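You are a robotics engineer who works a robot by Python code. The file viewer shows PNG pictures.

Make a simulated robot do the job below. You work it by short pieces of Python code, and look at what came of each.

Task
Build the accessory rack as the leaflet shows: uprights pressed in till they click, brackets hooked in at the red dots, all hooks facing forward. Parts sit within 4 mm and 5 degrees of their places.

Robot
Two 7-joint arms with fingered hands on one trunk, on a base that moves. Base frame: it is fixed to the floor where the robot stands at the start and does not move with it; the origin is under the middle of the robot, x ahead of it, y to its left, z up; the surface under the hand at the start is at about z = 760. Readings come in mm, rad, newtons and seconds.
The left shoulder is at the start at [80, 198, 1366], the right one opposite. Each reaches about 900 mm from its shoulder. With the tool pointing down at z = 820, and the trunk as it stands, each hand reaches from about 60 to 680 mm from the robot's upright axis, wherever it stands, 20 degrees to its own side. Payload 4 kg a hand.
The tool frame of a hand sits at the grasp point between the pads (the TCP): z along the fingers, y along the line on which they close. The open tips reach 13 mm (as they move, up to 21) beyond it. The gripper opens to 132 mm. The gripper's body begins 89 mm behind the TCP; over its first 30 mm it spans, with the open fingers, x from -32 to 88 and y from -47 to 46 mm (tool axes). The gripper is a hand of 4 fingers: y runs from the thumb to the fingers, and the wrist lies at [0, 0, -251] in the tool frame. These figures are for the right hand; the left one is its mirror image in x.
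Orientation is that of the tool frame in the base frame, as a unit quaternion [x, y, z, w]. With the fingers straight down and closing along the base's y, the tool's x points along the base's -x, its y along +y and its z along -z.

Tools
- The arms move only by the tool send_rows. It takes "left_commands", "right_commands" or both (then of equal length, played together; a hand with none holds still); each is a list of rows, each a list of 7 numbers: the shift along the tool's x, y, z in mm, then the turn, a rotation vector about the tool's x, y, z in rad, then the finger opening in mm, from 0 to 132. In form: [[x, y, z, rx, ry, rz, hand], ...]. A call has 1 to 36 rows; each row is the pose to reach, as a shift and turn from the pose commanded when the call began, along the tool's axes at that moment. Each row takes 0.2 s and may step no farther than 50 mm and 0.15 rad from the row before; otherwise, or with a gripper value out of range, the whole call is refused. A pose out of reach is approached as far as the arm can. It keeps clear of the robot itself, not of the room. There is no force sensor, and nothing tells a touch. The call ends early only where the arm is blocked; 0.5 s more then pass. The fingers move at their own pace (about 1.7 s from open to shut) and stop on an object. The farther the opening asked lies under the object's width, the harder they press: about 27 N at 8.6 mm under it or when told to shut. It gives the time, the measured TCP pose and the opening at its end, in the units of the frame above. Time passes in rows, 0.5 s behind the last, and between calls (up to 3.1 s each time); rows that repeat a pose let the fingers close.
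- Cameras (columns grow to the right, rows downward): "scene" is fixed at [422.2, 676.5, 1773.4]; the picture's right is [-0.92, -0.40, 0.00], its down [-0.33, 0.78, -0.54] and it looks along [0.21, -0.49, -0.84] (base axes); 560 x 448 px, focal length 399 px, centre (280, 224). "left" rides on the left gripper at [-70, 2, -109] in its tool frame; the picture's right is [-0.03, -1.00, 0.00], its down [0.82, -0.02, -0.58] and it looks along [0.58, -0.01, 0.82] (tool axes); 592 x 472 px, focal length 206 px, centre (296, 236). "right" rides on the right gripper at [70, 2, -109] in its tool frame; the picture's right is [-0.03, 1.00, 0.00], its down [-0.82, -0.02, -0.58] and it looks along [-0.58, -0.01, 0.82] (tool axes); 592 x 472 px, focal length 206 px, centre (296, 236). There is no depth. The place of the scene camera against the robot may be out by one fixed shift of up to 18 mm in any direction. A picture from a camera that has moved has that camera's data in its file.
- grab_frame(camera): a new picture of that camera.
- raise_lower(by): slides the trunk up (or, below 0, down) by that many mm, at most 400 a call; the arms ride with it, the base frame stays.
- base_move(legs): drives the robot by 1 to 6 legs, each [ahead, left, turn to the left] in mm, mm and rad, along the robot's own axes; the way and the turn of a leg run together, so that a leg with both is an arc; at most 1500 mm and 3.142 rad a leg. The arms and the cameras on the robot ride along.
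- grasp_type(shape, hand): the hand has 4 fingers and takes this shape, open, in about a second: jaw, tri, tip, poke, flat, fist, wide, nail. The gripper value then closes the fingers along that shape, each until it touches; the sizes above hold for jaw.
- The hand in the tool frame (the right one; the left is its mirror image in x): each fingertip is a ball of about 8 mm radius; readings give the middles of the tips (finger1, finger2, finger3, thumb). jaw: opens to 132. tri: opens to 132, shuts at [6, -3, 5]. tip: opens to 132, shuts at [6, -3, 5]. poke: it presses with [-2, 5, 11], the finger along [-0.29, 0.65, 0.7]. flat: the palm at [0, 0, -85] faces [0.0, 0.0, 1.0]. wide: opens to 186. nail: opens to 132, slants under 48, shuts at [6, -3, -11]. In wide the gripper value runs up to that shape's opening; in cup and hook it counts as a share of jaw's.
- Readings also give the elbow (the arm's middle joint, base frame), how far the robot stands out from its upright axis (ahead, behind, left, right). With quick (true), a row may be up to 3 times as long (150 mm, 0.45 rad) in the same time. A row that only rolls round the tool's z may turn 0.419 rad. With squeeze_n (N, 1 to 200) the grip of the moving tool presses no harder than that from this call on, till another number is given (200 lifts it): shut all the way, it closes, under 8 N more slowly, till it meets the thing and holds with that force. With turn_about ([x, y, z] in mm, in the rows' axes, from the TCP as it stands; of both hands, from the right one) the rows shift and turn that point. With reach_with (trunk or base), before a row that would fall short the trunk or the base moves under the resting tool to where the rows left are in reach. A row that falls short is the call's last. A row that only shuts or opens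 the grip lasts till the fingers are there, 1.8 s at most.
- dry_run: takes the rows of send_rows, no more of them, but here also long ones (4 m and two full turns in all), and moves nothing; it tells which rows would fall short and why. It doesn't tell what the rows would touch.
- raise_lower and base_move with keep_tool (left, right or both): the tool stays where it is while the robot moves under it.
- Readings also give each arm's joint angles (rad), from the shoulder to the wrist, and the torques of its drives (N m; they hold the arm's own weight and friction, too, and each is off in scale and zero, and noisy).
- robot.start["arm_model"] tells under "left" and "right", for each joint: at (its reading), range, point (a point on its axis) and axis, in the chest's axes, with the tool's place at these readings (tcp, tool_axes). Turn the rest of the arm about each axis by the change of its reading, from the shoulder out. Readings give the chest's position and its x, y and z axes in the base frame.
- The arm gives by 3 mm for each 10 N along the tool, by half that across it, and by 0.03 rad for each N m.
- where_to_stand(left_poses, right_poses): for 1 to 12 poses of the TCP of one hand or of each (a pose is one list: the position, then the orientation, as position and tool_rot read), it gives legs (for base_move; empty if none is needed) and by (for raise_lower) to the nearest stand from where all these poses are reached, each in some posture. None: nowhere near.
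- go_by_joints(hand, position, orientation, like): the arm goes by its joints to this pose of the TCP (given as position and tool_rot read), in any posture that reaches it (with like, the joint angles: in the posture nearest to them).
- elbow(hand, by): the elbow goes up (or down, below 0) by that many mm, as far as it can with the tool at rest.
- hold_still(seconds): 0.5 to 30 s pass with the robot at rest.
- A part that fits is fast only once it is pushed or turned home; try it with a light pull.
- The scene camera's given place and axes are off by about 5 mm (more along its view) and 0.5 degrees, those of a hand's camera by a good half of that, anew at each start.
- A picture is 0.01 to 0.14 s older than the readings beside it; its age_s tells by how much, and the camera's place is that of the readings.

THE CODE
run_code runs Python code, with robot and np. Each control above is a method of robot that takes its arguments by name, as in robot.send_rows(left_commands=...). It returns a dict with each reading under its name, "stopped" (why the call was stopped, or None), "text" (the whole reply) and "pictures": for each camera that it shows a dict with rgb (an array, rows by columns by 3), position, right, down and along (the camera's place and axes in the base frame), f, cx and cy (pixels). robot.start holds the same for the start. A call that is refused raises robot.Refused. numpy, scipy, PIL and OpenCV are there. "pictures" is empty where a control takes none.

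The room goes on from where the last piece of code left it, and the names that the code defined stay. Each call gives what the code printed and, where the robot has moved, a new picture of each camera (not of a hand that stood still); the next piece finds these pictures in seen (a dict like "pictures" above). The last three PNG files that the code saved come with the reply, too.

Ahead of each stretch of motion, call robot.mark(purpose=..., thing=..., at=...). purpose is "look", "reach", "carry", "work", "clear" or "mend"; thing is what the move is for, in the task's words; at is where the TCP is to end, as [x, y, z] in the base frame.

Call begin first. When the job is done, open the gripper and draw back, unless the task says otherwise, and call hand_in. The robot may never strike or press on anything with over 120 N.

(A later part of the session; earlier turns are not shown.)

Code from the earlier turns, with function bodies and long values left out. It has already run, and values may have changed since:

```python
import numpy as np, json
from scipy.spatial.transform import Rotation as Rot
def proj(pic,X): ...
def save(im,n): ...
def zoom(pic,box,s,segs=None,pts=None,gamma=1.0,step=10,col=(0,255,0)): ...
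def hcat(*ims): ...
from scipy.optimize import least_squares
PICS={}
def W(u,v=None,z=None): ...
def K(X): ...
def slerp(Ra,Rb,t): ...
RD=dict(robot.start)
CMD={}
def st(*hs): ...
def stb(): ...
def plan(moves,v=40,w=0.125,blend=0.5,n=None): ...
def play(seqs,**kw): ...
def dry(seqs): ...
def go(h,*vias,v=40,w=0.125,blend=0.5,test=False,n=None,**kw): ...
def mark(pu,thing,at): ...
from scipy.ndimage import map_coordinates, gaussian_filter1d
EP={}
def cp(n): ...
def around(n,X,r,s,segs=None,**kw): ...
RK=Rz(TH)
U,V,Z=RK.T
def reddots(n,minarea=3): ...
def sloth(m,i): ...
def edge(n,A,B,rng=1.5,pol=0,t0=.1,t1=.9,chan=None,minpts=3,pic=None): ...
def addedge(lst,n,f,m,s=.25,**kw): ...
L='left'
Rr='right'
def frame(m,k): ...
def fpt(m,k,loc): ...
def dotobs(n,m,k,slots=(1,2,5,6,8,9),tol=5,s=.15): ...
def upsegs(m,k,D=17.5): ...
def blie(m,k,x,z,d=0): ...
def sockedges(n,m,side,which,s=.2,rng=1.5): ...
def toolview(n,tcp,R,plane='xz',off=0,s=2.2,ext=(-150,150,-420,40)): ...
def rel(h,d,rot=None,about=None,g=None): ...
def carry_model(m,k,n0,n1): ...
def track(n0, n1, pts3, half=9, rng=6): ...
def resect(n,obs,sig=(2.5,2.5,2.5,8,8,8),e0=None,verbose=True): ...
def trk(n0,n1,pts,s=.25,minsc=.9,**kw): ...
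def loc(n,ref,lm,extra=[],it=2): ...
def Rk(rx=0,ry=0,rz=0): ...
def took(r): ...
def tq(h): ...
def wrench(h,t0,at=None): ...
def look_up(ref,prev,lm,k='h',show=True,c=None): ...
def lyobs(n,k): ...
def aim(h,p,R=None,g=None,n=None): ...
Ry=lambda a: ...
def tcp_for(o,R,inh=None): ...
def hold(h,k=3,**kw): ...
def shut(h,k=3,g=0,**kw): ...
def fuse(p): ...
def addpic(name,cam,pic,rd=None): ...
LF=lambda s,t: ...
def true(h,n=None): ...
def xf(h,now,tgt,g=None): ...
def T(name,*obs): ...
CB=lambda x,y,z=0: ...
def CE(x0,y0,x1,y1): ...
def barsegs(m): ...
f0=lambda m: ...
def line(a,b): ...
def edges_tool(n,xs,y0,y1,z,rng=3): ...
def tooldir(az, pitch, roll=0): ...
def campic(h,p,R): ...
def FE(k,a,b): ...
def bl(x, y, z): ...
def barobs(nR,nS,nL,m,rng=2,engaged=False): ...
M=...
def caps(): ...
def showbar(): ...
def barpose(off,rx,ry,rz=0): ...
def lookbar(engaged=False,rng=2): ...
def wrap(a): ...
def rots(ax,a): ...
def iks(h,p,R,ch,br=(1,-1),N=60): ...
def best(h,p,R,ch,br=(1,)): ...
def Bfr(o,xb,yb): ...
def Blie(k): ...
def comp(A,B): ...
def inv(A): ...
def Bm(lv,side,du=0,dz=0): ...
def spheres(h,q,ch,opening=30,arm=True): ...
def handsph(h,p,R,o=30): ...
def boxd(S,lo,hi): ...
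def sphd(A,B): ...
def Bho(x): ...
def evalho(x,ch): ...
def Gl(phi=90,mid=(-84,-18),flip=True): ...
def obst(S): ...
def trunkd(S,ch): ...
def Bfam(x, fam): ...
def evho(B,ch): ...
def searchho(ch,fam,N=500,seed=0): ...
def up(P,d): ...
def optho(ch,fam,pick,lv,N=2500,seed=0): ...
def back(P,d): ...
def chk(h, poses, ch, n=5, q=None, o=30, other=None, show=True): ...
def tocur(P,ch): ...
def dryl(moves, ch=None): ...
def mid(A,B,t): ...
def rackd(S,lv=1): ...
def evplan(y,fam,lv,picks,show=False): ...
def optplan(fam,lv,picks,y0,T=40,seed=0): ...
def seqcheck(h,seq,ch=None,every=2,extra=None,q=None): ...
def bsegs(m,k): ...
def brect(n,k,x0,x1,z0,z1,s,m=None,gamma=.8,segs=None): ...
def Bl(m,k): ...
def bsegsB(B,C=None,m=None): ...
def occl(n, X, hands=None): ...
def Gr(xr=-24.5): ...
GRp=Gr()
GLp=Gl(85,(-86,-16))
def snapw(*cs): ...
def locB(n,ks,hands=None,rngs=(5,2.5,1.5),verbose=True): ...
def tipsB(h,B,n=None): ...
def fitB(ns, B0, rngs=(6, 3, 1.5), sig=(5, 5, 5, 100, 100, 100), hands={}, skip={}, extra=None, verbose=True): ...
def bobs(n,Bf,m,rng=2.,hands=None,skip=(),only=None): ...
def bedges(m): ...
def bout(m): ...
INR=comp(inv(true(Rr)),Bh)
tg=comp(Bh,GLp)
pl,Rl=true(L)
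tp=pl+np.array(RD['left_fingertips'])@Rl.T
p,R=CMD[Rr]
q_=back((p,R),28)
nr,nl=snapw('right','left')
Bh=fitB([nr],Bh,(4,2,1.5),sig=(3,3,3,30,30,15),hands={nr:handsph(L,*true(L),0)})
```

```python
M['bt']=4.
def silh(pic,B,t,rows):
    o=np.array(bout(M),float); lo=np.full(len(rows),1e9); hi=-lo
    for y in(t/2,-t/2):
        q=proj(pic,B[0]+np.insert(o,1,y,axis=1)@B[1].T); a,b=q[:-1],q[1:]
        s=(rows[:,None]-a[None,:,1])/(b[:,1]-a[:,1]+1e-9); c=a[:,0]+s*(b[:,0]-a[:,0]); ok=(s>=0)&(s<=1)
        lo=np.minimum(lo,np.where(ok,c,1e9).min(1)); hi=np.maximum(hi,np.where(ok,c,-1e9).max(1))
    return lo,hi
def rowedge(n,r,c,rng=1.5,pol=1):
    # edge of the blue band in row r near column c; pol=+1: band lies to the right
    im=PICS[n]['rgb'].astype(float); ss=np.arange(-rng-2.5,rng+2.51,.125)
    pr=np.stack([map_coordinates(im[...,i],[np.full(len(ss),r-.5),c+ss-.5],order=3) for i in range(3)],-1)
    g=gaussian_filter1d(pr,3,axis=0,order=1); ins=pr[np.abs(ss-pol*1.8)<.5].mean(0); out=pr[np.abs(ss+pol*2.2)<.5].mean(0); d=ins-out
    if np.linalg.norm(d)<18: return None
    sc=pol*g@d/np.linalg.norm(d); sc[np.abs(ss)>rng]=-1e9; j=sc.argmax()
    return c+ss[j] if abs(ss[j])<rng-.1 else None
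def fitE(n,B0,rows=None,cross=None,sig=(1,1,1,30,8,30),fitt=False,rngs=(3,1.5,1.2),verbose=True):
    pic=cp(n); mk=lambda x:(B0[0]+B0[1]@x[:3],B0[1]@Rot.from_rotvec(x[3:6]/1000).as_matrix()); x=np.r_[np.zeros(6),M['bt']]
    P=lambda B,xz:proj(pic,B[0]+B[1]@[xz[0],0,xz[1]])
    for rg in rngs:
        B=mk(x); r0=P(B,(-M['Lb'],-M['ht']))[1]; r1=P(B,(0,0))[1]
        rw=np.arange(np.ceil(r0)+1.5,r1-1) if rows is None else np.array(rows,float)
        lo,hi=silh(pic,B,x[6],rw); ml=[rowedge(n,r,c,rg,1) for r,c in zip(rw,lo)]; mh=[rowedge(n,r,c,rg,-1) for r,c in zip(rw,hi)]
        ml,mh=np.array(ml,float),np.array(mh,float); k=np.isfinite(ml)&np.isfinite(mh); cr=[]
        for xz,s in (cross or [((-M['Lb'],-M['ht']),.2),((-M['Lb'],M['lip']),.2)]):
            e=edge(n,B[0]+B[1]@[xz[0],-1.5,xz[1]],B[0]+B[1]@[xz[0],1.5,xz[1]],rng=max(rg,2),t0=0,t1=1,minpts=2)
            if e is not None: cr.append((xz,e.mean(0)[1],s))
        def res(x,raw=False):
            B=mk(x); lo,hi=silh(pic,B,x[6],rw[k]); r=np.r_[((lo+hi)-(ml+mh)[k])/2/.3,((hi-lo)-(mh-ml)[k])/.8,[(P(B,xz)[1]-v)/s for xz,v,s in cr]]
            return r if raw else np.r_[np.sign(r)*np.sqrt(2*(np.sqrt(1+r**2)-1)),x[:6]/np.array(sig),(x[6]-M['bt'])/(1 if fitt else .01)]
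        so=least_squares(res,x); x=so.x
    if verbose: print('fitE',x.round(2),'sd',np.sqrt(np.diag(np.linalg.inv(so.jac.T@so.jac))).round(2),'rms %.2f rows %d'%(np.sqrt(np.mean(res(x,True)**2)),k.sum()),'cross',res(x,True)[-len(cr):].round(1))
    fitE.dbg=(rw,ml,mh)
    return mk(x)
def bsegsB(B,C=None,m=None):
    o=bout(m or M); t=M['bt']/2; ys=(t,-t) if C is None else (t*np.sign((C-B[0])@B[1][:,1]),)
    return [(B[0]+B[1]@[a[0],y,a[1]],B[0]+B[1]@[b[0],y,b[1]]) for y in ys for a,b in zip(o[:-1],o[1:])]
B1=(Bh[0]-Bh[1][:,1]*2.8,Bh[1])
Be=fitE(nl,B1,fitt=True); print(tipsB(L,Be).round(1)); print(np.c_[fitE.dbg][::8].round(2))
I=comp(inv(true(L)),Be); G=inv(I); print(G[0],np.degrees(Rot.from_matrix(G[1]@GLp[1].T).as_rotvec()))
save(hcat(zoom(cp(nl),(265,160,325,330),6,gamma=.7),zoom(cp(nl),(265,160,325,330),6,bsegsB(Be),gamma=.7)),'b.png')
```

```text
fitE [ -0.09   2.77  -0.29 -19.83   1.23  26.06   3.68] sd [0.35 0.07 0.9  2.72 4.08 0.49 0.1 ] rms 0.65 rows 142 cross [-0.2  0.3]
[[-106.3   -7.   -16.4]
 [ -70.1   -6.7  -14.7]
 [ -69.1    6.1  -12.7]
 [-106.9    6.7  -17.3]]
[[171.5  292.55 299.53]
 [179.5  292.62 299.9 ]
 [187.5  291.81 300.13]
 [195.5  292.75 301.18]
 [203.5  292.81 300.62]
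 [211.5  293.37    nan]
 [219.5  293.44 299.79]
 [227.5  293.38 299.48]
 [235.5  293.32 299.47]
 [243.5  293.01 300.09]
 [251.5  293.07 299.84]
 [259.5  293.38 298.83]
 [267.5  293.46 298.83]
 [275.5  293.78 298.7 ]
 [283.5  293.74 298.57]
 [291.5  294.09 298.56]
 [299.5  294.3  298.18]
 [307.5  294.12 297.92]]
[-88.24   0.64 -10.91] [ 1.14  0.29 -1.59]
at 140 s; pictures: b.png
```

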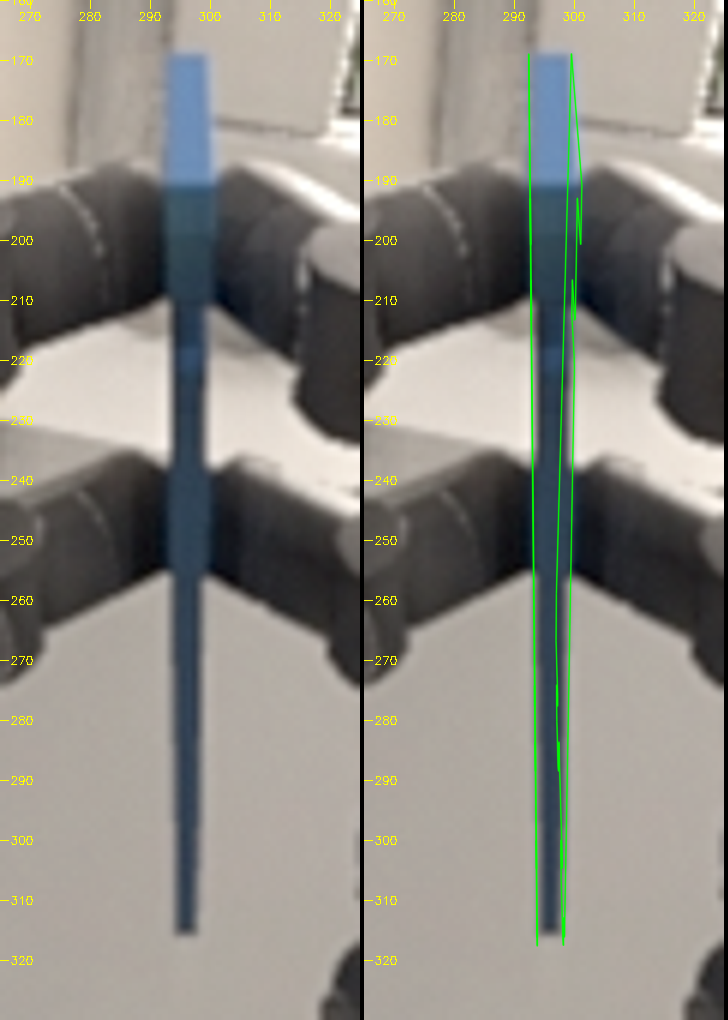

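```python
def fitE(n,B0,rows=None,sig=(1,1,1,30,8,30),fitt=False,rngs=(3,1.5,1.2),verbose=True,far=True):
    pic=cp(n); mk=lambda x:(B0[0]+B0[1]@x[:3],B0[1]@Rot.from_rotvec(x[3:6]/1000).as_matrix()); x=np.r_[np.zeros(6),M['bt']]
    P=lambda B,xz:proj(pic,B[0]+B[1]@[xz[0],0,xz[1]]); o=np.array(bout(M))
    for rg in rngs:
        B=mk(x); r0=P(B,(-M['Lb'],-M['ht']))[1]; r1=P(B,(0,0))[1]
        rw=np.arange(np.ceil(r0)+1.5,r1-1) if rows is None else np.array(rows,float)
        lo,hi=silh(pic,B,x[6],rw); ml=[rowedge(n,r,c,rg,1) for r,c in zip(rw,lo)]; mh=[rowedge(n,r,c,rg,-1) for r,c in zip(rw,hi)]
        ml,mh=np.array(ml,float),np.array(mh,float); k=np.isfinite(ml)&np.isfinite(mh); cr=[]
        cs=[((-M['Lb'],-M['ht']),.25),((-M['Lb'],M['lip']),.25)]
        if far: cs.append((tuple(o[np.argmax([P(B,a)[1] for a in o])]),.35))
        for xz,s in cs:
            e=edge(n,B[0]+B[1]@[xz[0],-1.5,xz[1]],B[0]+B[1]@[xz[0],1.5,xz[1]],rng=max(rg,2),t0=0,t1=1,minpts=2)
            if e is not None: cr.append((xz,e.mean(0)[1],s))
        def res(x,raw=False):
            B=mk(x); lo,hi=silh(pic,B,x[6],rw[k]); r=np.r_[((lo+hi)-(ml+mh)[k])/2/.3,((hi-lo)-(mh-ml)[k])/2.5,[(P(B,xz)[1]-v)/s for xz,v,s in cr]]
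            return r if raw else np.r_[np.sign(r)*np.sqrt(2*(np.sqrt(1+r**2)-1)),x[:6]/np.array(sig),(x[6]-M['bt'])/(1 if fitt else .001)]
        so=least_squares(res,x); x=so.x
    if verbose: print('fitE',x.round(2),'sd',np.sqrt(np.diag(np.linalg.inv(so.jac.T@so.jac))).round(2),'rms %.2f rows %d'%(np.sqrt(np.mean(res(x,True)**2)),k.sum()),'cross',[(np.round(c[0]),round(c[1],2)) for c in cr],res(x,True)[-len(cr):].round(1))
    return mk(x)
Be=fitE(nl,Be); INL=comp(inv(true(L)),Be); G=inv(INL); print(G[0],np.degrees(Rot.from_matrix(G[1]@GLp[1].T).as_rotvec()))
BPTS=np.array([[x,0,z,3] for x,z in((11,-5),(11,-48),(0,-57),(0,0),(-60,-40),(-60,0),(-125,7),(-125,-18))],float)
def bsph(B): return np.c_[B[0]+BPTS[:,:3]@B[1].T,BPTS[:,3]]
def Lfor(B): return comp(B,inv(INL))
def tomount(lv,side,du=-20):
    a=CMD[L]; Mt=Lfor(Bm(lv,side,du,7)); z=Mt[0][2]
    v=[back(a,60),(W(-45,-255,max(915,z+30)),slerp(a[1],Mt[1],.42)),(W(-135,-185,z+18),slerp(a[1],Mt[1],.85))]
    if side>0: v+=[(W(-140,0,z+5),Mt[1]),(W(-128,135,z),Mt[1])]
    return v+[Mt]
def both(sl,sr):
    n=max(len(sl),len(sr)); return {L:sl+[sl[-1]]*(n-len(sl)),Rr:sr+[sr[-1]]*(n-len(sr))}
sl=plan({L:tomount(1,1)})[L]; PK=comp(Blie('b5'),GRp); a=CMD[Rr]
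sr=plan({Rr:[(a[0]+RK@[5,-10,5],slerp(a[1],PK[1],.35),67),(W(K(PK[0])+[0,0,90]),slerp(a[1],PK[1],.85)),up(PK,22)]},n=18)[Rr]
s=both(sl,sr); dry(s); ex=bsph(INL); seqcheck(L,s[L],extra=ex,every=1)
print([round(sphd(handsph(Rr,*r_[:2],67),np.vstack([bsph(comp(l_[:2],INL)),handsph(L,*l_[:2],0)]))) for l_,r_ in zip(s[L],s[Rr])])
```

```text
fitE [ 0.54  0.02 -1.65  0.5   4.24  0.26  4.  ] sd [0.31 0.05 0.46 3.73 3.7  0.5  0.  ] rms 0.50 rows 141 cross [(array([-125.,  -18.]), np.float64(169.04)), (array([-125.,    8.]), np.float64(190.82)), (array([ 8., -3.]), np.float64(315.88))] [-0.1  0.   0.9]
[-88.74   0.64  -9.64] [ 1.11  0.05 -1.61]
25 rows: every row is in reach
left fingertips at the last pose, as now bent (base frame): [[374.0, 231.0, 862.0], [408.0, 218.0, 864.0], [412.0, 230.0, 865.0], [378.0, 243.0, 861.0]]
right fingertips at the last pose, as now bent (base frame): [[580.0, -383.0, 798.0], [616.0, -390.0, 798.0], [601.0, -471.0, 799.0], [565.0, -465.0, 799.0]]
1 [ 235. -312.  922.] [-0.73  0.03  0.59  0.98  1.82  0.55  1.17] m 0.94 frame 104 low 874
2 [ 204. -313.  926.] [-0.76 -0.06  0.56  1.15  1.88  0.62  1.07] m 0.98 frame 83 low 879
3 [ 166. -309.  927.] [-0.81 -0.18  0.6   1.29  1.92  0.77  0.99] m 0.94 frame 64 low 882
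4 [ 128. -299.  925.] [-0.85 -0.28  0.64  1.41  1.94  0.96  0.93] m 0.87 frame 58 low 883
5 [  91. -290.  923.] [-0.9  -0.36  0.65  1.54  1.94  1.15  0.89] m 0.79 frame 62 low 884
6 [  53. -280.  921.] [-0.94 -0.42  0.65  1.67  1.92  1.34  0.86] m 0.73 frame 80 low 887
7 [  18. -270.  918.] [-0.98 -0.46  0.63  1.79  1.89  1.53  0.82] m 0.69 frame 68 low 887
8 [ -13. -260.  915.] [-1.   -0.47  0.58  1.91  1.86  1.71  0.78] m 0.66 frame 59 low 886
9 [ -39. -250.  912.] [-0.99 -0.46  0.53  2.02  1.83  1.88  0.73] m 0.55 frame 59 low 884
10 [ -61. -240.  908.] [-0.97 -0.59  0.7   1.97  1.85  1.98  0.74] m 0.56 frame 66 low 883
11 [ -78. -229.  904.] [-0.92 -0.54  0.62  2.06  1.83  2.13  0.67] m 0.50 frame 65 low 882
12 [ -92. -218.  900.] [-0.85 -0.62  0.74  2.02  1.87  2.21  0.66] m 0.53 frame 67 low 878
13 [-106. -207.  895.] [-0.77 -0.68  0.82  2.    1.91  2.29  0.63] m 0.48 frame 56 low 869
14 [-118. -191.  891.] [-0.66 -0.72  0.87  1.98  1.96  2.35  0.59] m 0.44 frame 38 low 860
15 [-127. -169.  887.] [-0.53 -0.74  0.9   1.97  2.01  2.41  0.5 ] m 0.42 frame 19 low 852
16 [-133. -142.  883.] [-0.37 -0.73  0.93  1.95  2.05  2.46  0.38] m 0.40 frame 17 low 844
17 [-137. -108.  880.] [-0.19 -0.71  0.94  1.9   2.06  2.53  0.23] m 0.33 frame 27 low 838
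18 [-138.  -70.  878.] [-0.03 -0.76  1.12  1.72  2.15  2.48  0.17] m 0.38 frame 60 low 832
19 [-139.  -31.  875.] [ 0.12 -0.78  1.28  1.52  2.22  2.43  0.1 ] m 0.37 frame 99 low 827
20 [-138.    8.  873.] [ 0.23 -0.66  1.26  1.42  2.2   2.49 -0.03] m 0.37 frame 94 low 823
21 [-136.   46.  871.] [ 0.32 -0.53  1.21  1.34  2.18  2.52 -0.13] m 0.34 frame 88 low 821
22 [-132.   85.  870.] [ 0.4  -0.47  1.3   1.13  2.27  2.41 -0.12] m 0.36 frame 51 low 819
23 [-129.  124.  868.] [ 0.46 -0.31  1.19  1.07  2.27  2.42 -0.19] m 0.45 frame 19 low 818
24 [-121.  145.  868.] [ 0.48 -0.19  1.11  1.04  2.27  2.42 -0.21] m 0.44 frame 8 low 817
25 [-116.  151.  868.] [ 0.48 -0.15  1.07  1.03  2.27  2.42 -0.21] m 0.44 frame 3 low 817
[14, 20, 22, 40, 73, 109, 146, 181, 199, 214, 228, 242, 261, 283, 308, 335, 367, 395, 425, 454, 483, 513, 543, 556, 559]
at 140 s; pictures: scene
```

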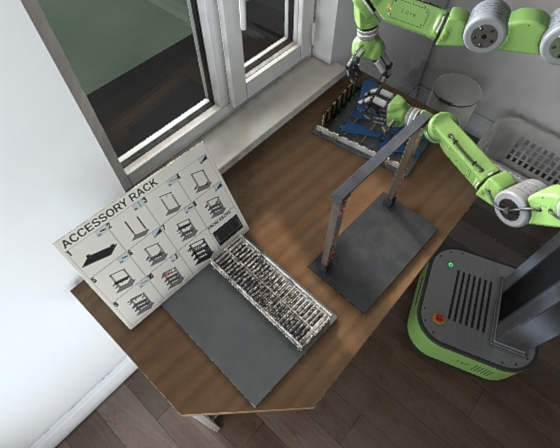

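```python
mark('carry','bracket',s[L][-1][0]); play(s); st(); stb()
nl,nr,ns=snapw('left','right','scene')
B=comp(true(L),INL); print(K(B[0]),np.degrees(Rot.from_matrix(RK.T@B[1]).as_rotvec()))
M.setdefault('sw',5.); M.setdefault('sl',18.)
def slotsegs(m,k,slots=range(1,10)):
    out=[]
    for i in slots:
        c=[fpt(m,k,[0,y*m['sw']/2,sloth(m,i)+z*m['sl']/2]) for y,z in((1,1),(-1,1),(-1,-1),(1,-1),(1,1))]; out+=list(zip(c[:-1],c[1:]))
    return out
save(hcat(zoom(cp(nl),(250,240,345,375),6,gamma=.7),zoom(cp(nl),(250,240,345,375),6,slotsegs(M,'q')+bsegsB(B),gamma=.7)),'a.png')
```

```text
left at [-114.64  150.75  865.8 ] -cmd [ 1.1   0.12 -1.86] rot-cmd [-0.07  0.12  0.1 ] w 0.0 q [ 0.48 -0.13  1.03  1.07  2.26  2.43 -0.21]
right at [ 297.45 -399.57  803.3 ] -cmd [ 0.34 -0.94 -0.72] rot-cmd [-0.11 -0.03 -0.15] w 66.9 q [0.12 0.93 0.04 0.55 2.56 1.84 1.07]
base [-427.98 -386.09] hd 20.8 chest z 1275.2 t 145.8 {'left': 'L51', 'right': 'R21', 'scene': 'S20'}
[-25.37 150.62 875.19] [-0.02  0.14  0.11]
at 146 s; pictures: scene, right, left, a.png
```

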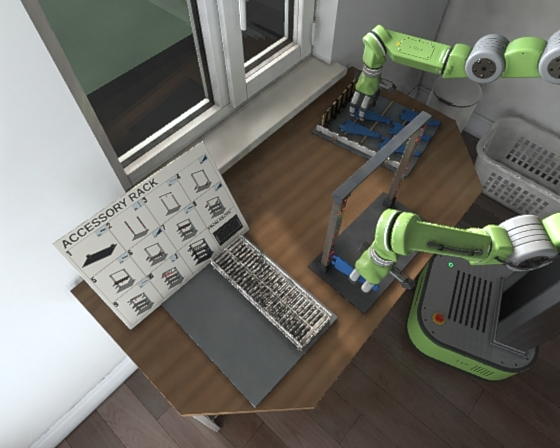

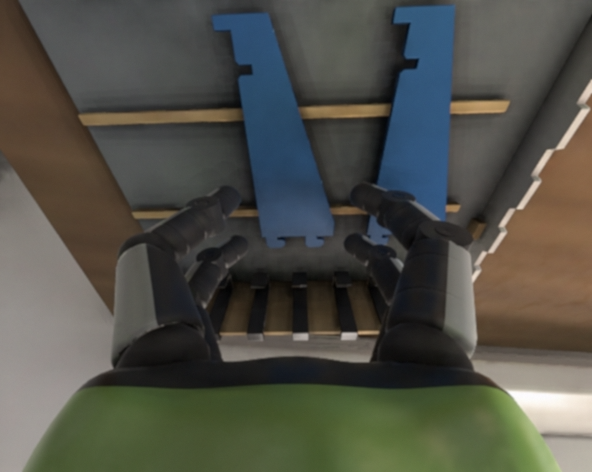

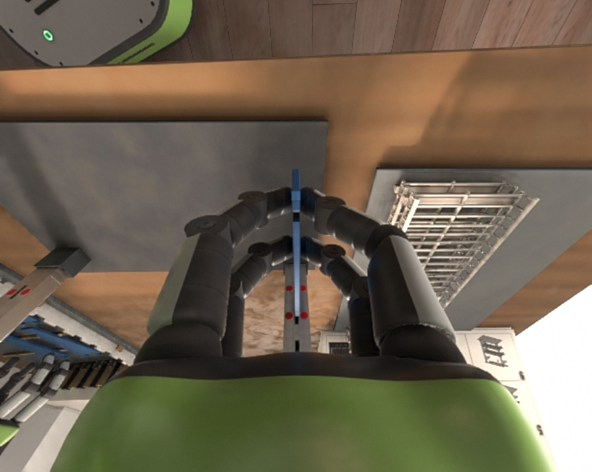

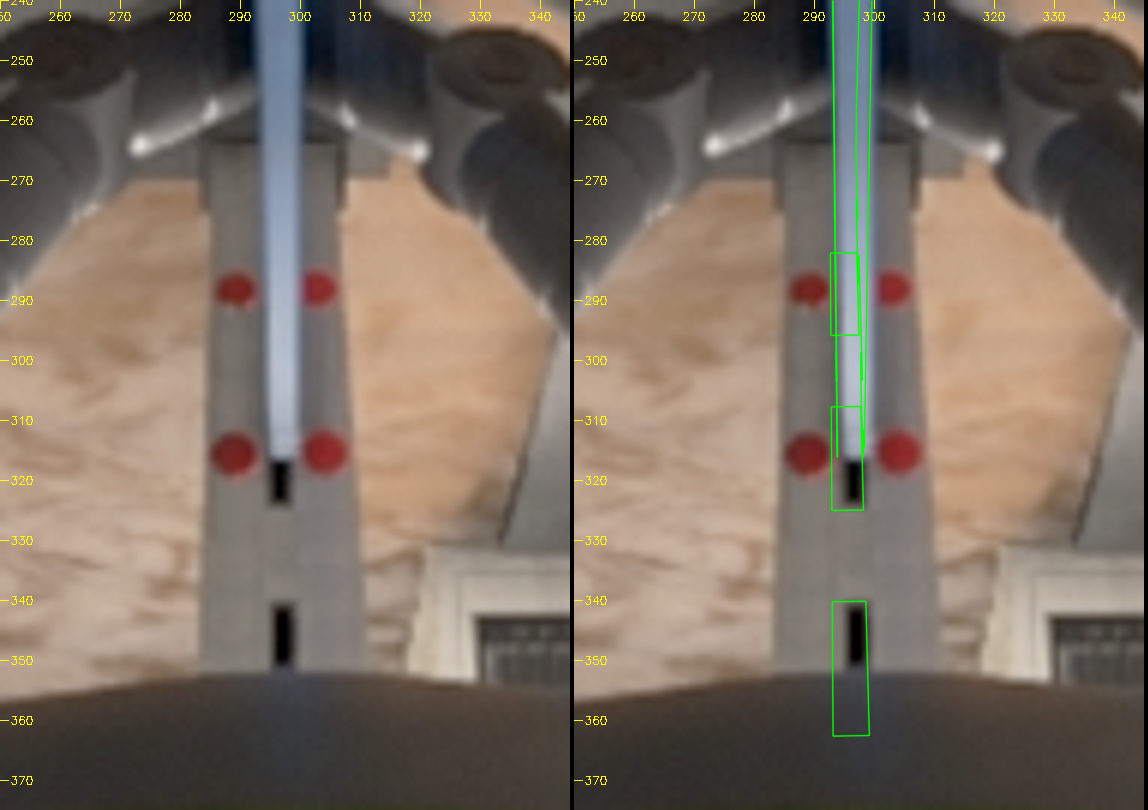

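```python
im=PICS[nl]['rgb'].astype(float); np.set_printoptions(linewidth=200)
for r in(300,305,310,314,319,321,344,347,349): print(r,im[r,289:305].mean(1).round().astype(int))
im2=PICS['L50']['rgb'].astype(float)
for r in(290,300,305,310,314): print(r,im2[r,289:305].mean(1).round().astype(int))
def eqw(im,r,c0,c1,g,core=None):
    x=(im[r,c0:c1].mean(1)/255)**g; bg=np.linspace(x[:2].mean(),x[-2:].mean(),len(x)); d=x-bg; j=np.abs(d).argmax(); k=d/(d[j] if core is None else (core/255)**g-bg[j]); return round(k.sum(),2),round((k*(np.arange(c0,c1)+.5)).sum()/k.sum(),2)
for g in(1,2.2): print(g,[eqw(im,r,291,303,g) for r in(344,347,349)],[eqw(im2,r,290,303,g) for r in(290,300,305,310,314)])
c=cp(nl); print([(X-c['position'])@c['along'] for X in(fpt(M,'q',[0,0,sloth(M,7)-4]),B[0],B[0]+B[1]@[5,0,-3],B[0]+B[1]@[-35,0,0])])
print(reddots(nl).round(2))
```

```text
300 [ 80  75  69  65  63 101 164 172 172 167 121  76  69  71  72  81]
305 [ 79  77  72  67  62  95 156 168 168 165 118  77  69  69  73  80]
310 [ 79  74  65  62  58  76 138 154 154 151 108  68  63  64  70  78]
314 [ 36  35  35  52  65  68 118 142 145 139 107  64  40  42  44  49]
319 [84 83 86 84 76 53 19  0 10 42 75 80 79 80 78 75]
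321 [88 88 88 88 86 60 23  0 11 50 84 90 89 87 89 90]
344 [94 95 96 92 91 85 42  0  0 16 59 93 95 91 90 91]
347 [90 91 89 89 92 85 43  0  0 17 60 94 95 92 92 92]
349 [92 94 94 91 93 86 43  0  0 24 68 97 97 93 95 94]
290 [ 33  32  36  35  34  32  32  38  68 102 109 106 105 104 104 103]
300 [39 40 39 38 30 38 67 69 69 73 75 75 79 83 85 85]
305 [148 151 153 147  82  19  28  34  83 141 127 106  96  87  81  75]
310 [105  65  34  25  28  35  47  65  82  99 109 112 121 135 143 148]
314 [ 18  21  22  23  24  24  23  23  27  29  32  37  52  68  93 110]
1 [(np.float64(3.87), np.float64(297.27)), (np.float64(3.71), np.float64(297.32)), (np.float64(3.62), np.float64(297.22))] [(np.float64(2.12), np.float64(290.58)), (np.float64(0.31), np.float64(265.6)), (np.float64(2.92), np.float64(294.95)), (np.float64(4.79), np.float64(294.38)), (np.float64(6.72), np.float64(296.95))]
2.2 [(np.float64(4.7), np.float64(297.25)), (np.float64(4.43), np.float64(297.35)), (np.float64(4.4), np.float64(297.23))] [(np.float64(2.26), np.float64(291.27)), (np.float64(1.14), np.float64(287.69)), (np.float64(3.25), np.float64(294.9)), (np.float64(5.94), np.float64(295.38)), (np.float64(6.35), np.float64(297.09))]
[np.float64(180.1832837162564), np.float64(182.91487344552306), np.float64(188.42064746473574), np.float64(160.500382959039)]
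[[304.02 288.11  34.86]
 [289.37 288.45  30.94]
 [ 11.73 292.09  39.12]
 [ 25.98 291.88  42.59]
 [304.95 315.4   49.38]
 [289.45 316.32  42.6 ]]
at 146 s; pictures: none, as the robot has not moved
```

```python
print(nl)
for n in('L51',nl):
    im2=PICS[n]['rgb'].astype(float); c=cp(n); Bq=comp(true(L,n),INL)
    for r in(172,180,186,228,270,290,305,313):
        # depth of the surface seen in this row
        cand=[Bq[0]+Bq[1]@[x,0,z] for x,z in [(-125.2,z) for z in np.arange(-18,8,.5)]+[(x,0) for x in np.arange(-103,0,.5)]+[(x,-3) for x in np.arange(3,8,.5)]]
        X=min(cand,key=lambda X:abs(proj(c,X)[1]-r-.5)); dp=(X-c['position'])@c['along']; out=[]
        for ch_ in(0,2):
            for g in(1,2.2):
                x=(im2[r,288:306,ch_]/255)**g; bg=np.linspace(x[:2].mean(),x[-2:].mean(),len(x)); d=x-bg; out.append(round(d.sum()/d[7:10].mean()*dp/206,2))
        print(n,r,'depth %.0f'%dp,out,im2[r,290:303,0].astype(int))
for n in('L17','R11'):
    print(n,K(cp(n)['position']).round())
save(hcat(around('R11',fpt(M,'r',[0,0,sloth(M,3)]),(20,60),8),zoom(cp(nl),(275,160,320,280),8)),'a.png')
```

```text
L52
L51 172 depth 113 [np.float64(3.82), np.float64(4.01), np.float64(4.11), np.float64(4.08)] [139 130 111  90  82  78  79  76  82 117 157 168 169]
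L51 180 depth 105 [np.float64(3.92), np.float64(4.17), np.float64(4.0), np.float64(3.88)] [131 127 116  90  80  79  77  77  79  94 118 118 117]
L51 186 depth 100 [np.float64(4.07), np.float64(4.28), np.float64(3.46), np.float64(3.64)] [144 124  93  85  81  78  76  77  78  89 133 160 167]
L51 228 depth 121 [np.float64(3.32), np.float64(3.62), np.float64(3.38), np.float64(3.52)] [218 228 223 123  27  21  21  18  45 131 210 219 213]
L51 270 depth 145 [np.float64(3.42), np.float64(3.72), np.float64(3.43), np.float64(3.54)] [152 155 149  93  39  26  25  27  83 155 158 154 154]
L51 290 depth 160 [np.float64(3.48), np.float64(3.86), np.float64(3.34), np.float64(3.49)] [149 152 150 122  60  27  24  35  92 150 158 154 154]
L51 305 depth 173 [np.float64(3.47), np.float64(3.8), np.float64(3.34), np.float64(3.49)] [149 149 153 136  71  27  28  61 123 153 155 152 153]
L51 313 depth 182 [np.float64(3.5), np.float64(3.71), np.float64(3.25), np.float64(3.27)] [148 151 151 135  69  30  31  75 140 154 150 152 151]
L52 172 depth 113 [np.float64(3.96), np.float64(4.18), np.float64(5.18), np.float64(5.26)] [69 63 45 35 35 35 35 34 42 60 63 64 67]
L52 180 depth 105 [np.float64(4.0), np.float64(4.24), np.float64(5.35), np.float64(5.48)] [67 59 41 35 34 34 34 33 37 55 57 62 64]
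L52 186 depth 100 [np.float64(3.58), np.float64(3.71), np.float64(5.62), np.float64(5.7)] [70 62 43 34 33 34 36 33 37 54 58 63 66]
L52 228 depth 121 [np.float64(2.25), np.float64(2.5), np.float64(4.06), np.float64(3.82)] [57 52 54 69 68 68 68 69 70 60 47 50 52]
L52 270 depth 145 [np.float64(3.31), np.float64(3.28), np.float64(4.13), np.float64(3.8)] [ 72  73  70  72  94 107 109 110 109  88  69  71  75]
L52 290 depth 160 [np.float64(2.61), np.float64(2.59), np.float64(4.32), np.float64(3.85)] [ 89 108  99  79  95 143 147 143 145 114  88  88  98]
L52 305 depth 173 [np.float64(2.44), np.float64(2.88), np.float64(3.42), np.float64(3.55)] [ 84  78  72  63  91 147 156 156 155 110  74  70  72]
L52 313 depth 182 [np.float64(3.53), np.float64(3.55), np.float64(5.61), np.float64(4.73)] [ 70  76  84  75  67 115 142 142 143 125  94  83  90]
L17 [-133.  143.  974.]
R11 [-196. -158. 1110.]
at 146 s; pictures: a.png
```

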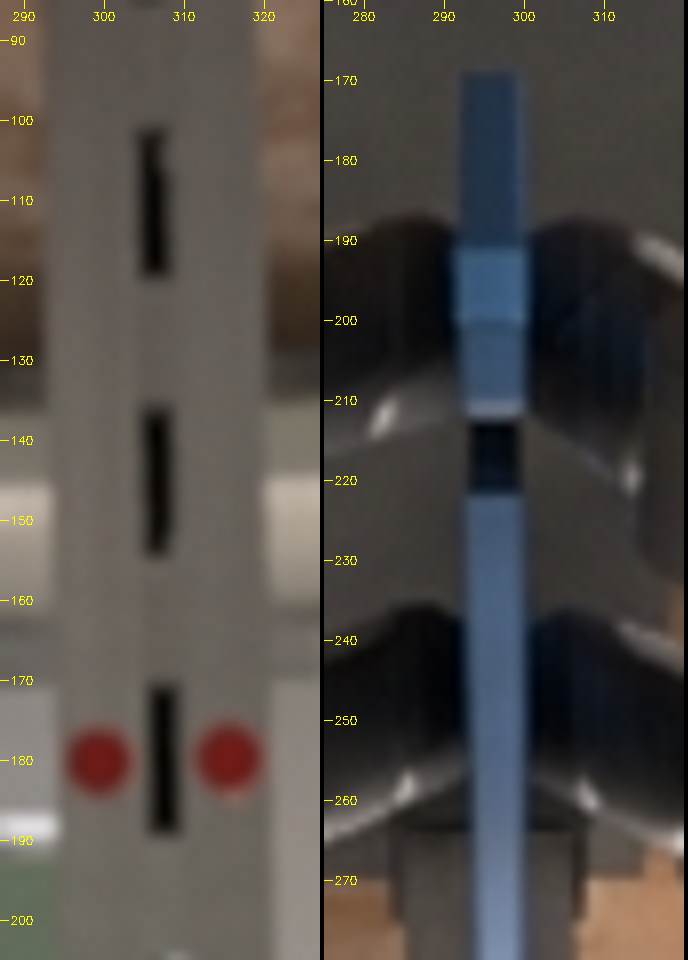

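```python
M['bt']=3.8; M['sw']=4.0; M['sl']=17.5
def upobs(n,k,B=None,rng=2.):
    ob=[]; c=cp(n); rb=-1 if B is None else max(proj(c,B[0]+B[1]@[8,0,-3])[1],proj(c,B[0])[1])+1.5
    ok=lambda X:3<proj(c,X)[0]<589 and 3<proj(c,X)[1]<(349 if n[0]!='S' else 440) and (X-c['position'])@c['along']>20 and not occl(n,X)
    zs=np.arange(36,340,4.); P=lambda m,y,z:fpt(m,k,[0,y,z])
    for sd in(1,-1):
        for z0 in range(36,330,30):
            if ok(P(M,sd*12.5,z0)) and ok(P(M,sd*12.5,z0+24)): addedge(ob,n,lambda m,sd=sd,z0=z0:(P(m,sd*m['uw']/2,z0),P(m,sd*m['uw']/2,z0+24)),M,s=.4,rng=rng)
    for i in range(1,10):
        z=np.arange(-7,7.1,1.)+sloth(M,i); z=[a for a in z if ok(P(M,0,a)) and proj(c,P(M,0,a))[1]>rb]
        if len(z)>=4:
            for sd in(1,-1):
                f=lambda m,sd=sd,z=z:(P(m,sd*m['sw']/2,z[0]),P(m,sd*m['sw']/2,z[-1])); A,B_=f(M); d=proj(c,B_)-proj(c,A); o=proj(c,A+V*sd)-proj(c,A)
                addedge(ob,n,f,M,s=.2,rng=rng,t0=0,t1=1,chan=[.3,.5,.2],pol=np.sign(o@[-d[1],d[0]]))
        for e in(1,-1):
            X=P(M,0,sloth(M,i)+e*M['sl']/2)
            if ok(X) and proj(c,X)[1]>rb+1:
                f=lambda m,i=i,e=e:(P(m,-1.2,sloth(m,i)+e*m['sl']/2),P(m,1.2,sloth(m,i)+e*m['sl']/2)); A,B_=f(M); d=proj(c,B_)-proj(c,A); o=proj(c,A+Z*e)-proj(c,A)
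                addedge(ob,n,f,M,s=.5,rng=rng,t0=0,t1=1,chan=[.3,.5,.2],pol=np.sign(o@[-d[1],d[0]]),minpts=2)
    ob+=dotobs(n,M,k,tol=rng+1.5,s=.35)
    return ob
def locU(n,k,B=None,rngs=(3,1.5),extra=[]):
    for j,rg in enumerate(rngs):
        ob=upobs(n,k,None if B is None else comp(true(L,n),INL),rg)+extra; r=resect(n,ob,sig=(1.5,1.5,1.5,3,3,3),verbose=j==len(rngs)-1)
    return ob,r
def report(B,lv,side):
    k='q' if side>0 else 'r'; i={1:8,2:5,3:1}[lv]; F=frame(M,k); o=[]
    for j in(0,1):
        X=F[1].T@(B[0]+B[1]@[11,0,-11-32*j]-F[0]); o.append(X-[0,0,sloth(M,i+j)])
    print('hook tips vs slot centres: upper',o[0].round(2),'lower',o[1].round(2),'rot',np.degrees(Rot.from_matrix(F[1].T@B[1]).as_rotvec()).round(2)); return o
ob,r=locU(nl,'q',1); print(r.round(1))
B=fitE(nl,comp(true(L),INL),sig=(.5,.5,.5,30,4,30),far=False); INL=comp(inv(true(L)),B); report(B,1,1)
save(hcat(zoom(cp(nl),(270,260,325,365),8,gamma=.7),zoom(cp(nl),(270,260,325,365),8,slotsegs(M,'q')+bsegsB(B),gamma=.7)),'a.png')
```

```text
L52 shift [ 0.13 -0.99  0.03] rot [-0.86 -0.97 -0.92] sd [0.94 0.62 0.69 2.21 2.66 2.8 ] rms 1.36 n 16
[-2.7  0.6  0.7  0.9  0.5  0.8  0.3  0.3 -0.4  0.4 -0.8  0.1  1.8  1.8 -2.3 -2.3  0.8  0.8  2.4  2.4 -1.  -1.  -0.5 -0.5 -1.9  0.8 -0.8 -1.3 -3.1  0.9  0.3  0.4]
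fitE [-0.04  1.15  0.15  7.79  1.44 12.55  3.8 ] sd [0.24 0.05 0.45 3.7  3.03 0.5  0.  ] rms 0.37 rows 141 cross [(array([-125.,  -18.]), np.float64(169.1)), (array([-125.,    8.]), np.float64(191.15))] [ 0.2 -0.1]
hook tips vs slot centres: upper [-7.42  0.57 -1.64] lower [-7.52  0.77 -1.64] rot [0.37 0.17 0.77]
at 146 s; pictures: a.png
```

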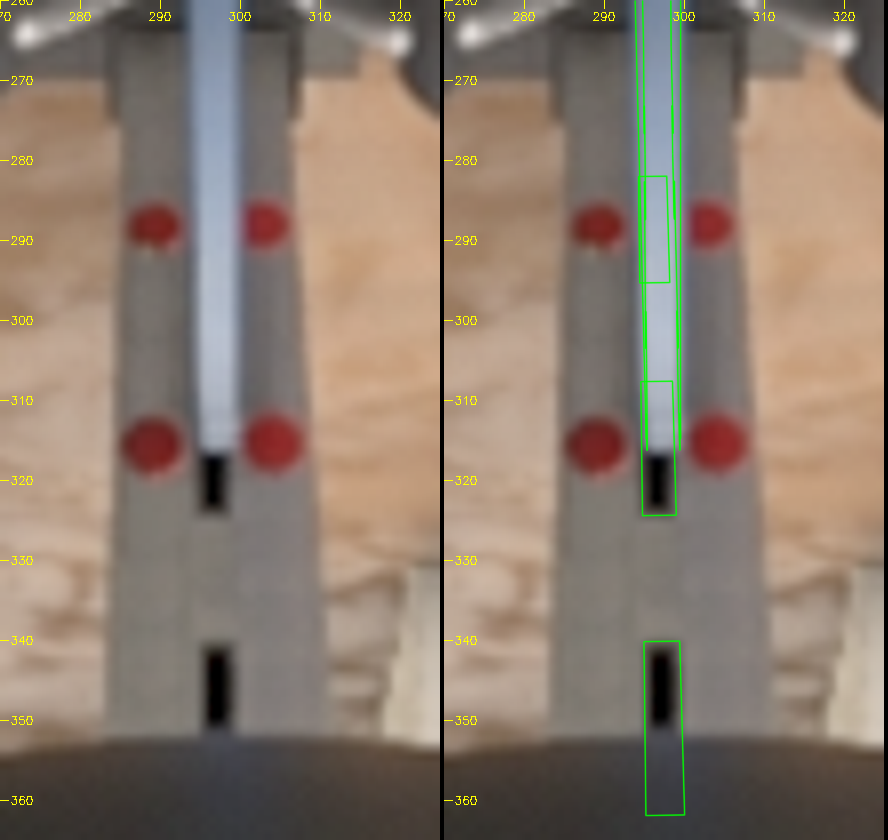

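```python
def Bslot(lv,side,du=0,dv=0,dz=0):
    # bracket pose with hooks centred in the slots; du=0: back edge on the upright's face
    k='q' if side>0 else 'r'; i={1:8,2:5,3:1}[lv]; F=frame(M,k)
    return F[0]+F[1]@[du,dv,sloth(M,i)+11+dz],F[1]
def lookB(lv,side,pic=True,fit=True):
    global B,INL,nl
    nl,=snapw('left'); k='q' if side>0 else 'r'
    prev=lookB.prev; EP[nl]=EP[prev].copy() if prev else np.zeros(6); lookB.prev=nl
    locU(nl,k,1); B=comp(true(L),INL)
    if fit: B=fitE(nl,B,sig=(.4,.5,.4,20,3,20),far=False); INL=comp(inv(true(L)),B)
    o=report(B,lv,side)
    if pic: save(hcat(zoom(cp(nl),(270,260,325,365),8,gamma=.7),zoom(cp(nl),(270,260,325,365),8,slotsegs(M,k)+bsegsB(B),gamma=.7),zoom(cp(nl),(270,160,325,265),8,bsegsB(B),gamma=.7)),'a.png')
    return o
lookB.prev=nl
mark('work','bracket',Lfor(Bslot(1,1,0,0,-7))[0])
go(L,xf(L,B,Bslot(1,1,-12.5)),n=3); st(L); t0=tq(L)
lookB(1,1)
```

```text
left at [-108.81  154.05  867.9 ] -cmd [ 1.01  2.63 -1.11] rot-cmd [-0.09  0.11 -0.18] w 0.0 q [ 0.48 -0.11  1.03  1.04  2.27  2.44 -0.23]
L53 shift [-0.25 -1.47  0.25] rot [-2.03 -0.48 -1.14] sd [0.9  0.62 0.67 2.14 2.64 2.81] rms 1.21 n 14
fitE [-0.05 -0.02  0.05  0.48  0.45 -0.07  3.8 ] sd [0.2  0.05 0.36 3.66 2.47 0.51 0.  ] rms 0.41 rows 140 cross [(array([-125.,  -18.]), np.float64(169.1)), (array([-125.,    8.]), np.float64(191.15))] [ 0.1 -0. ]
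hook tips vs slot centres: upper [-2.1   0.02  1.11] lower [-2.14  0.01  1.11] rot [-0.02  0.06 -0.3 ]
at 147 s; pictures: scene, left, a.png
```

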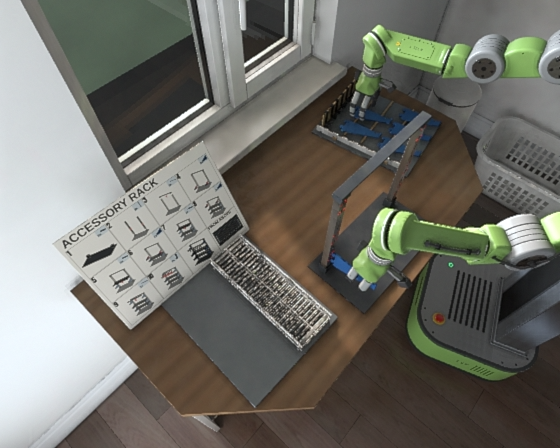

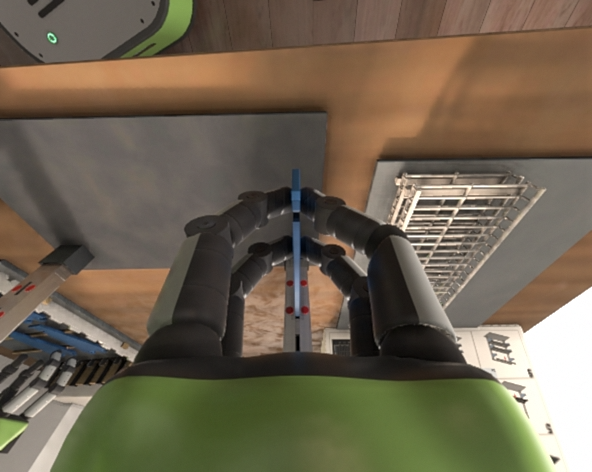

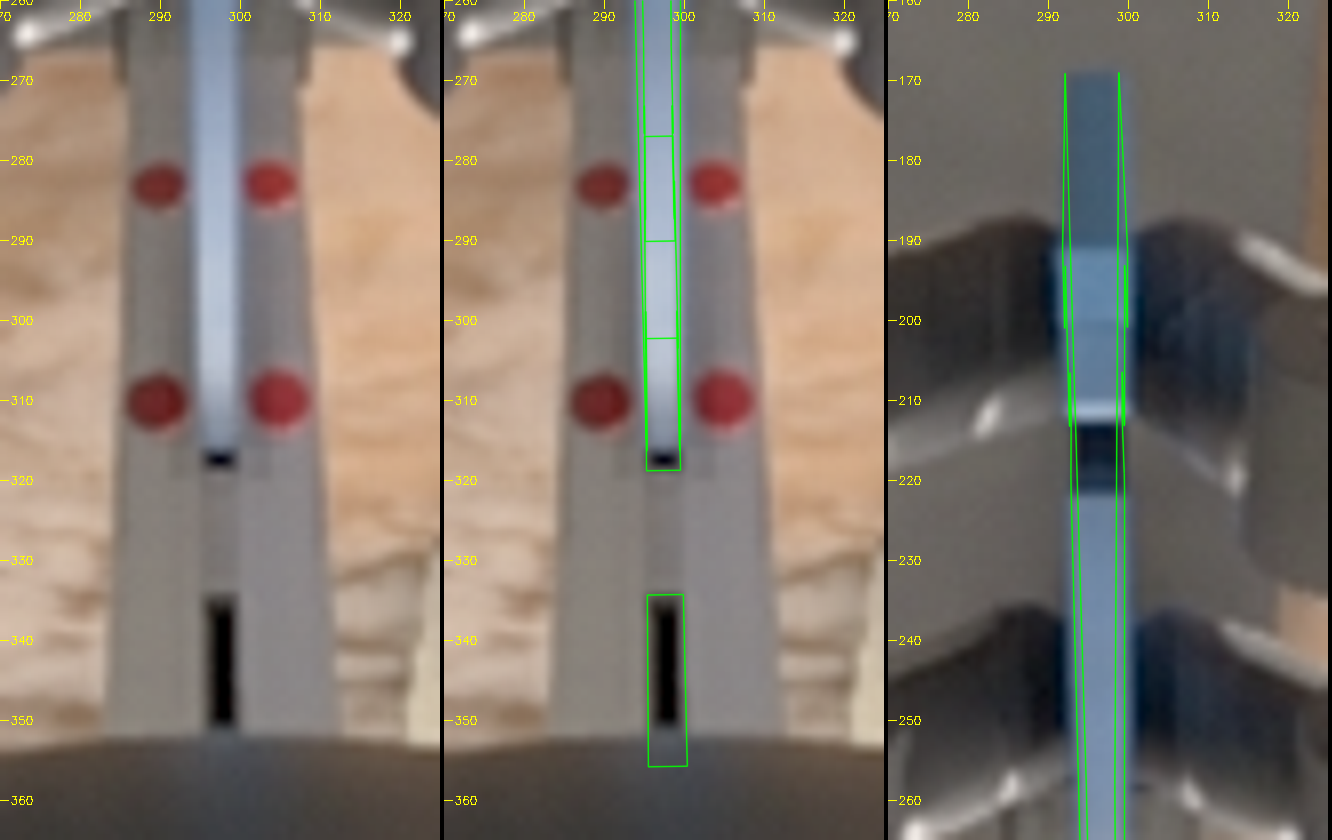

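```python
go(L,rel(L,[7,0,-0.8]),n=3); st(L); print(wrench(L,t0)); lookB(1,1)
```

```text
left at [-100.02  151.83  867.8 ] -cmd [ 2.8   0.41 -0.41] rot-cmd [-0.09  0.11 -0.18] w 0.0 q [ 0.46 -0.08  1.01  1.03  2.27  2.43 -0.21]
(array([-1.88, -0.25,  0.49]), array([ 0.01, -0.43, -0.06]))
L54 shift [-0.52 -0.97  0.52] rot [-0.93 -0.33 -0.68] sd [0.95 0.62 0.71 2.46 2.7  2.83] rms 1.36 n 9
fitE [-0.04  0.36  0.08  1.97  0.59  3.42  3.8 ] sd [0.2  0.05 0.36 3.67 2.47 0.5  0.  ] rms 0.41 rows 143 cross [(array([-125.,  -18.]), np.float64(169.1)), (array([-125.,    8.]), np.float64(191.24))] [ 0.1 -0.1]
hook tips vs slot centres: upper [ 5.37 -0.22  1.23] lower [ 5.32 -0.16  1.23] rot [ 0.1   0.1  -0.03]
at 148 s; pictures: scene, left, a.png
```

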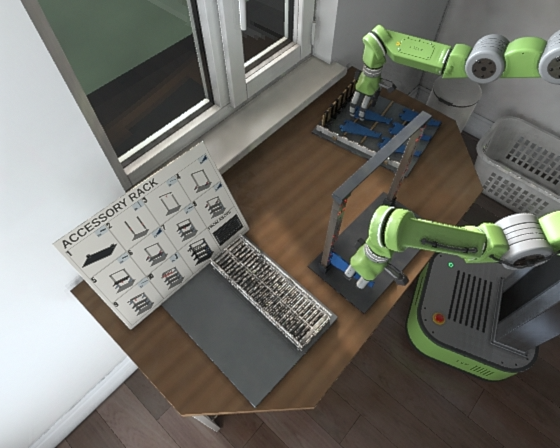

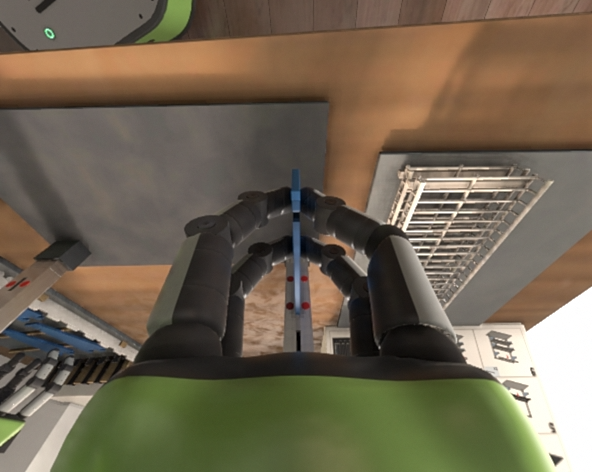

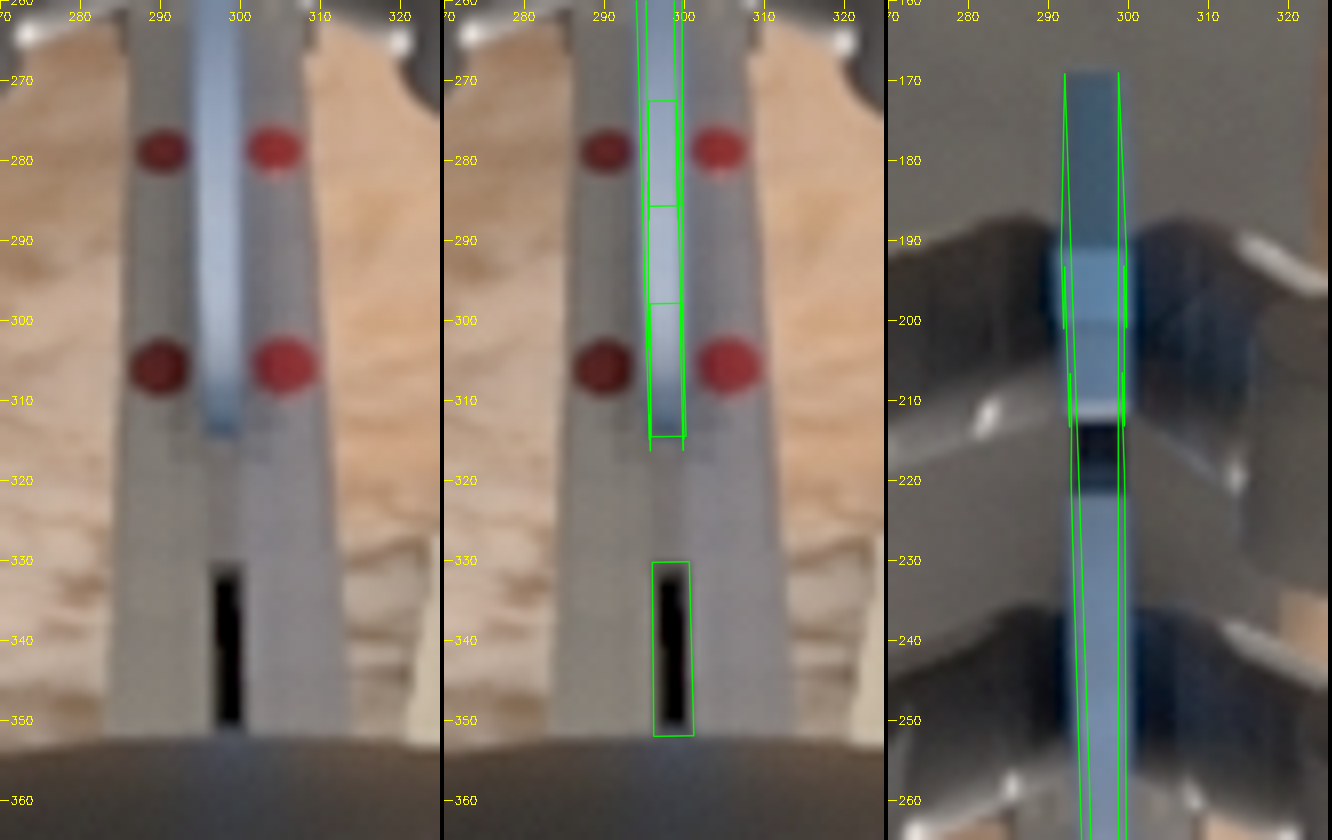

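```python
go(L,rel(L,[8,0,-0.6]),n=3); st(L); print(wrench(L,t0)); lookB(1,1)
```

```text
left at [-94.66 153.46 867.4 ] -cmd [ 0.17  2.04 -0.21] rot-cmd [-0.09  0.11 -0.18] w 0.0 q [ 0.45 -0.05  0.99  1.02  2.28  2.42 -0.19]
(array([ 6.16,  1.88, -1.65]), array([-0.17,  0.14,  0.  ]))
L55 shift [-0.28 -2.03  0.2 ] rot [-0.62 -0.11 -1.28] sd [0.95 0.6  0.79 2.37 2.69 2.84] rms 1.52 n 10
fitE [-0.01 -0.32  0.12 -7.42  1.34 -5.4   3.8 ] sd [0.21 0.05 0.36 3.6  2.48 0.52 0.  ] rms 0.39 rows 139 cross [(array([-125.,  -18.]), np.float64(169.16)), (array([-125.,    8.]), np.float64(191.55))] [ 0.4 -0.2]
hook tips vs slot centres: upper [11.62  0.13  0.71] lower [11.55 -0.02  0.71] rot [-0.26  0.12 -0.37]
at 149 s; pictures: scene, left, a.png
```

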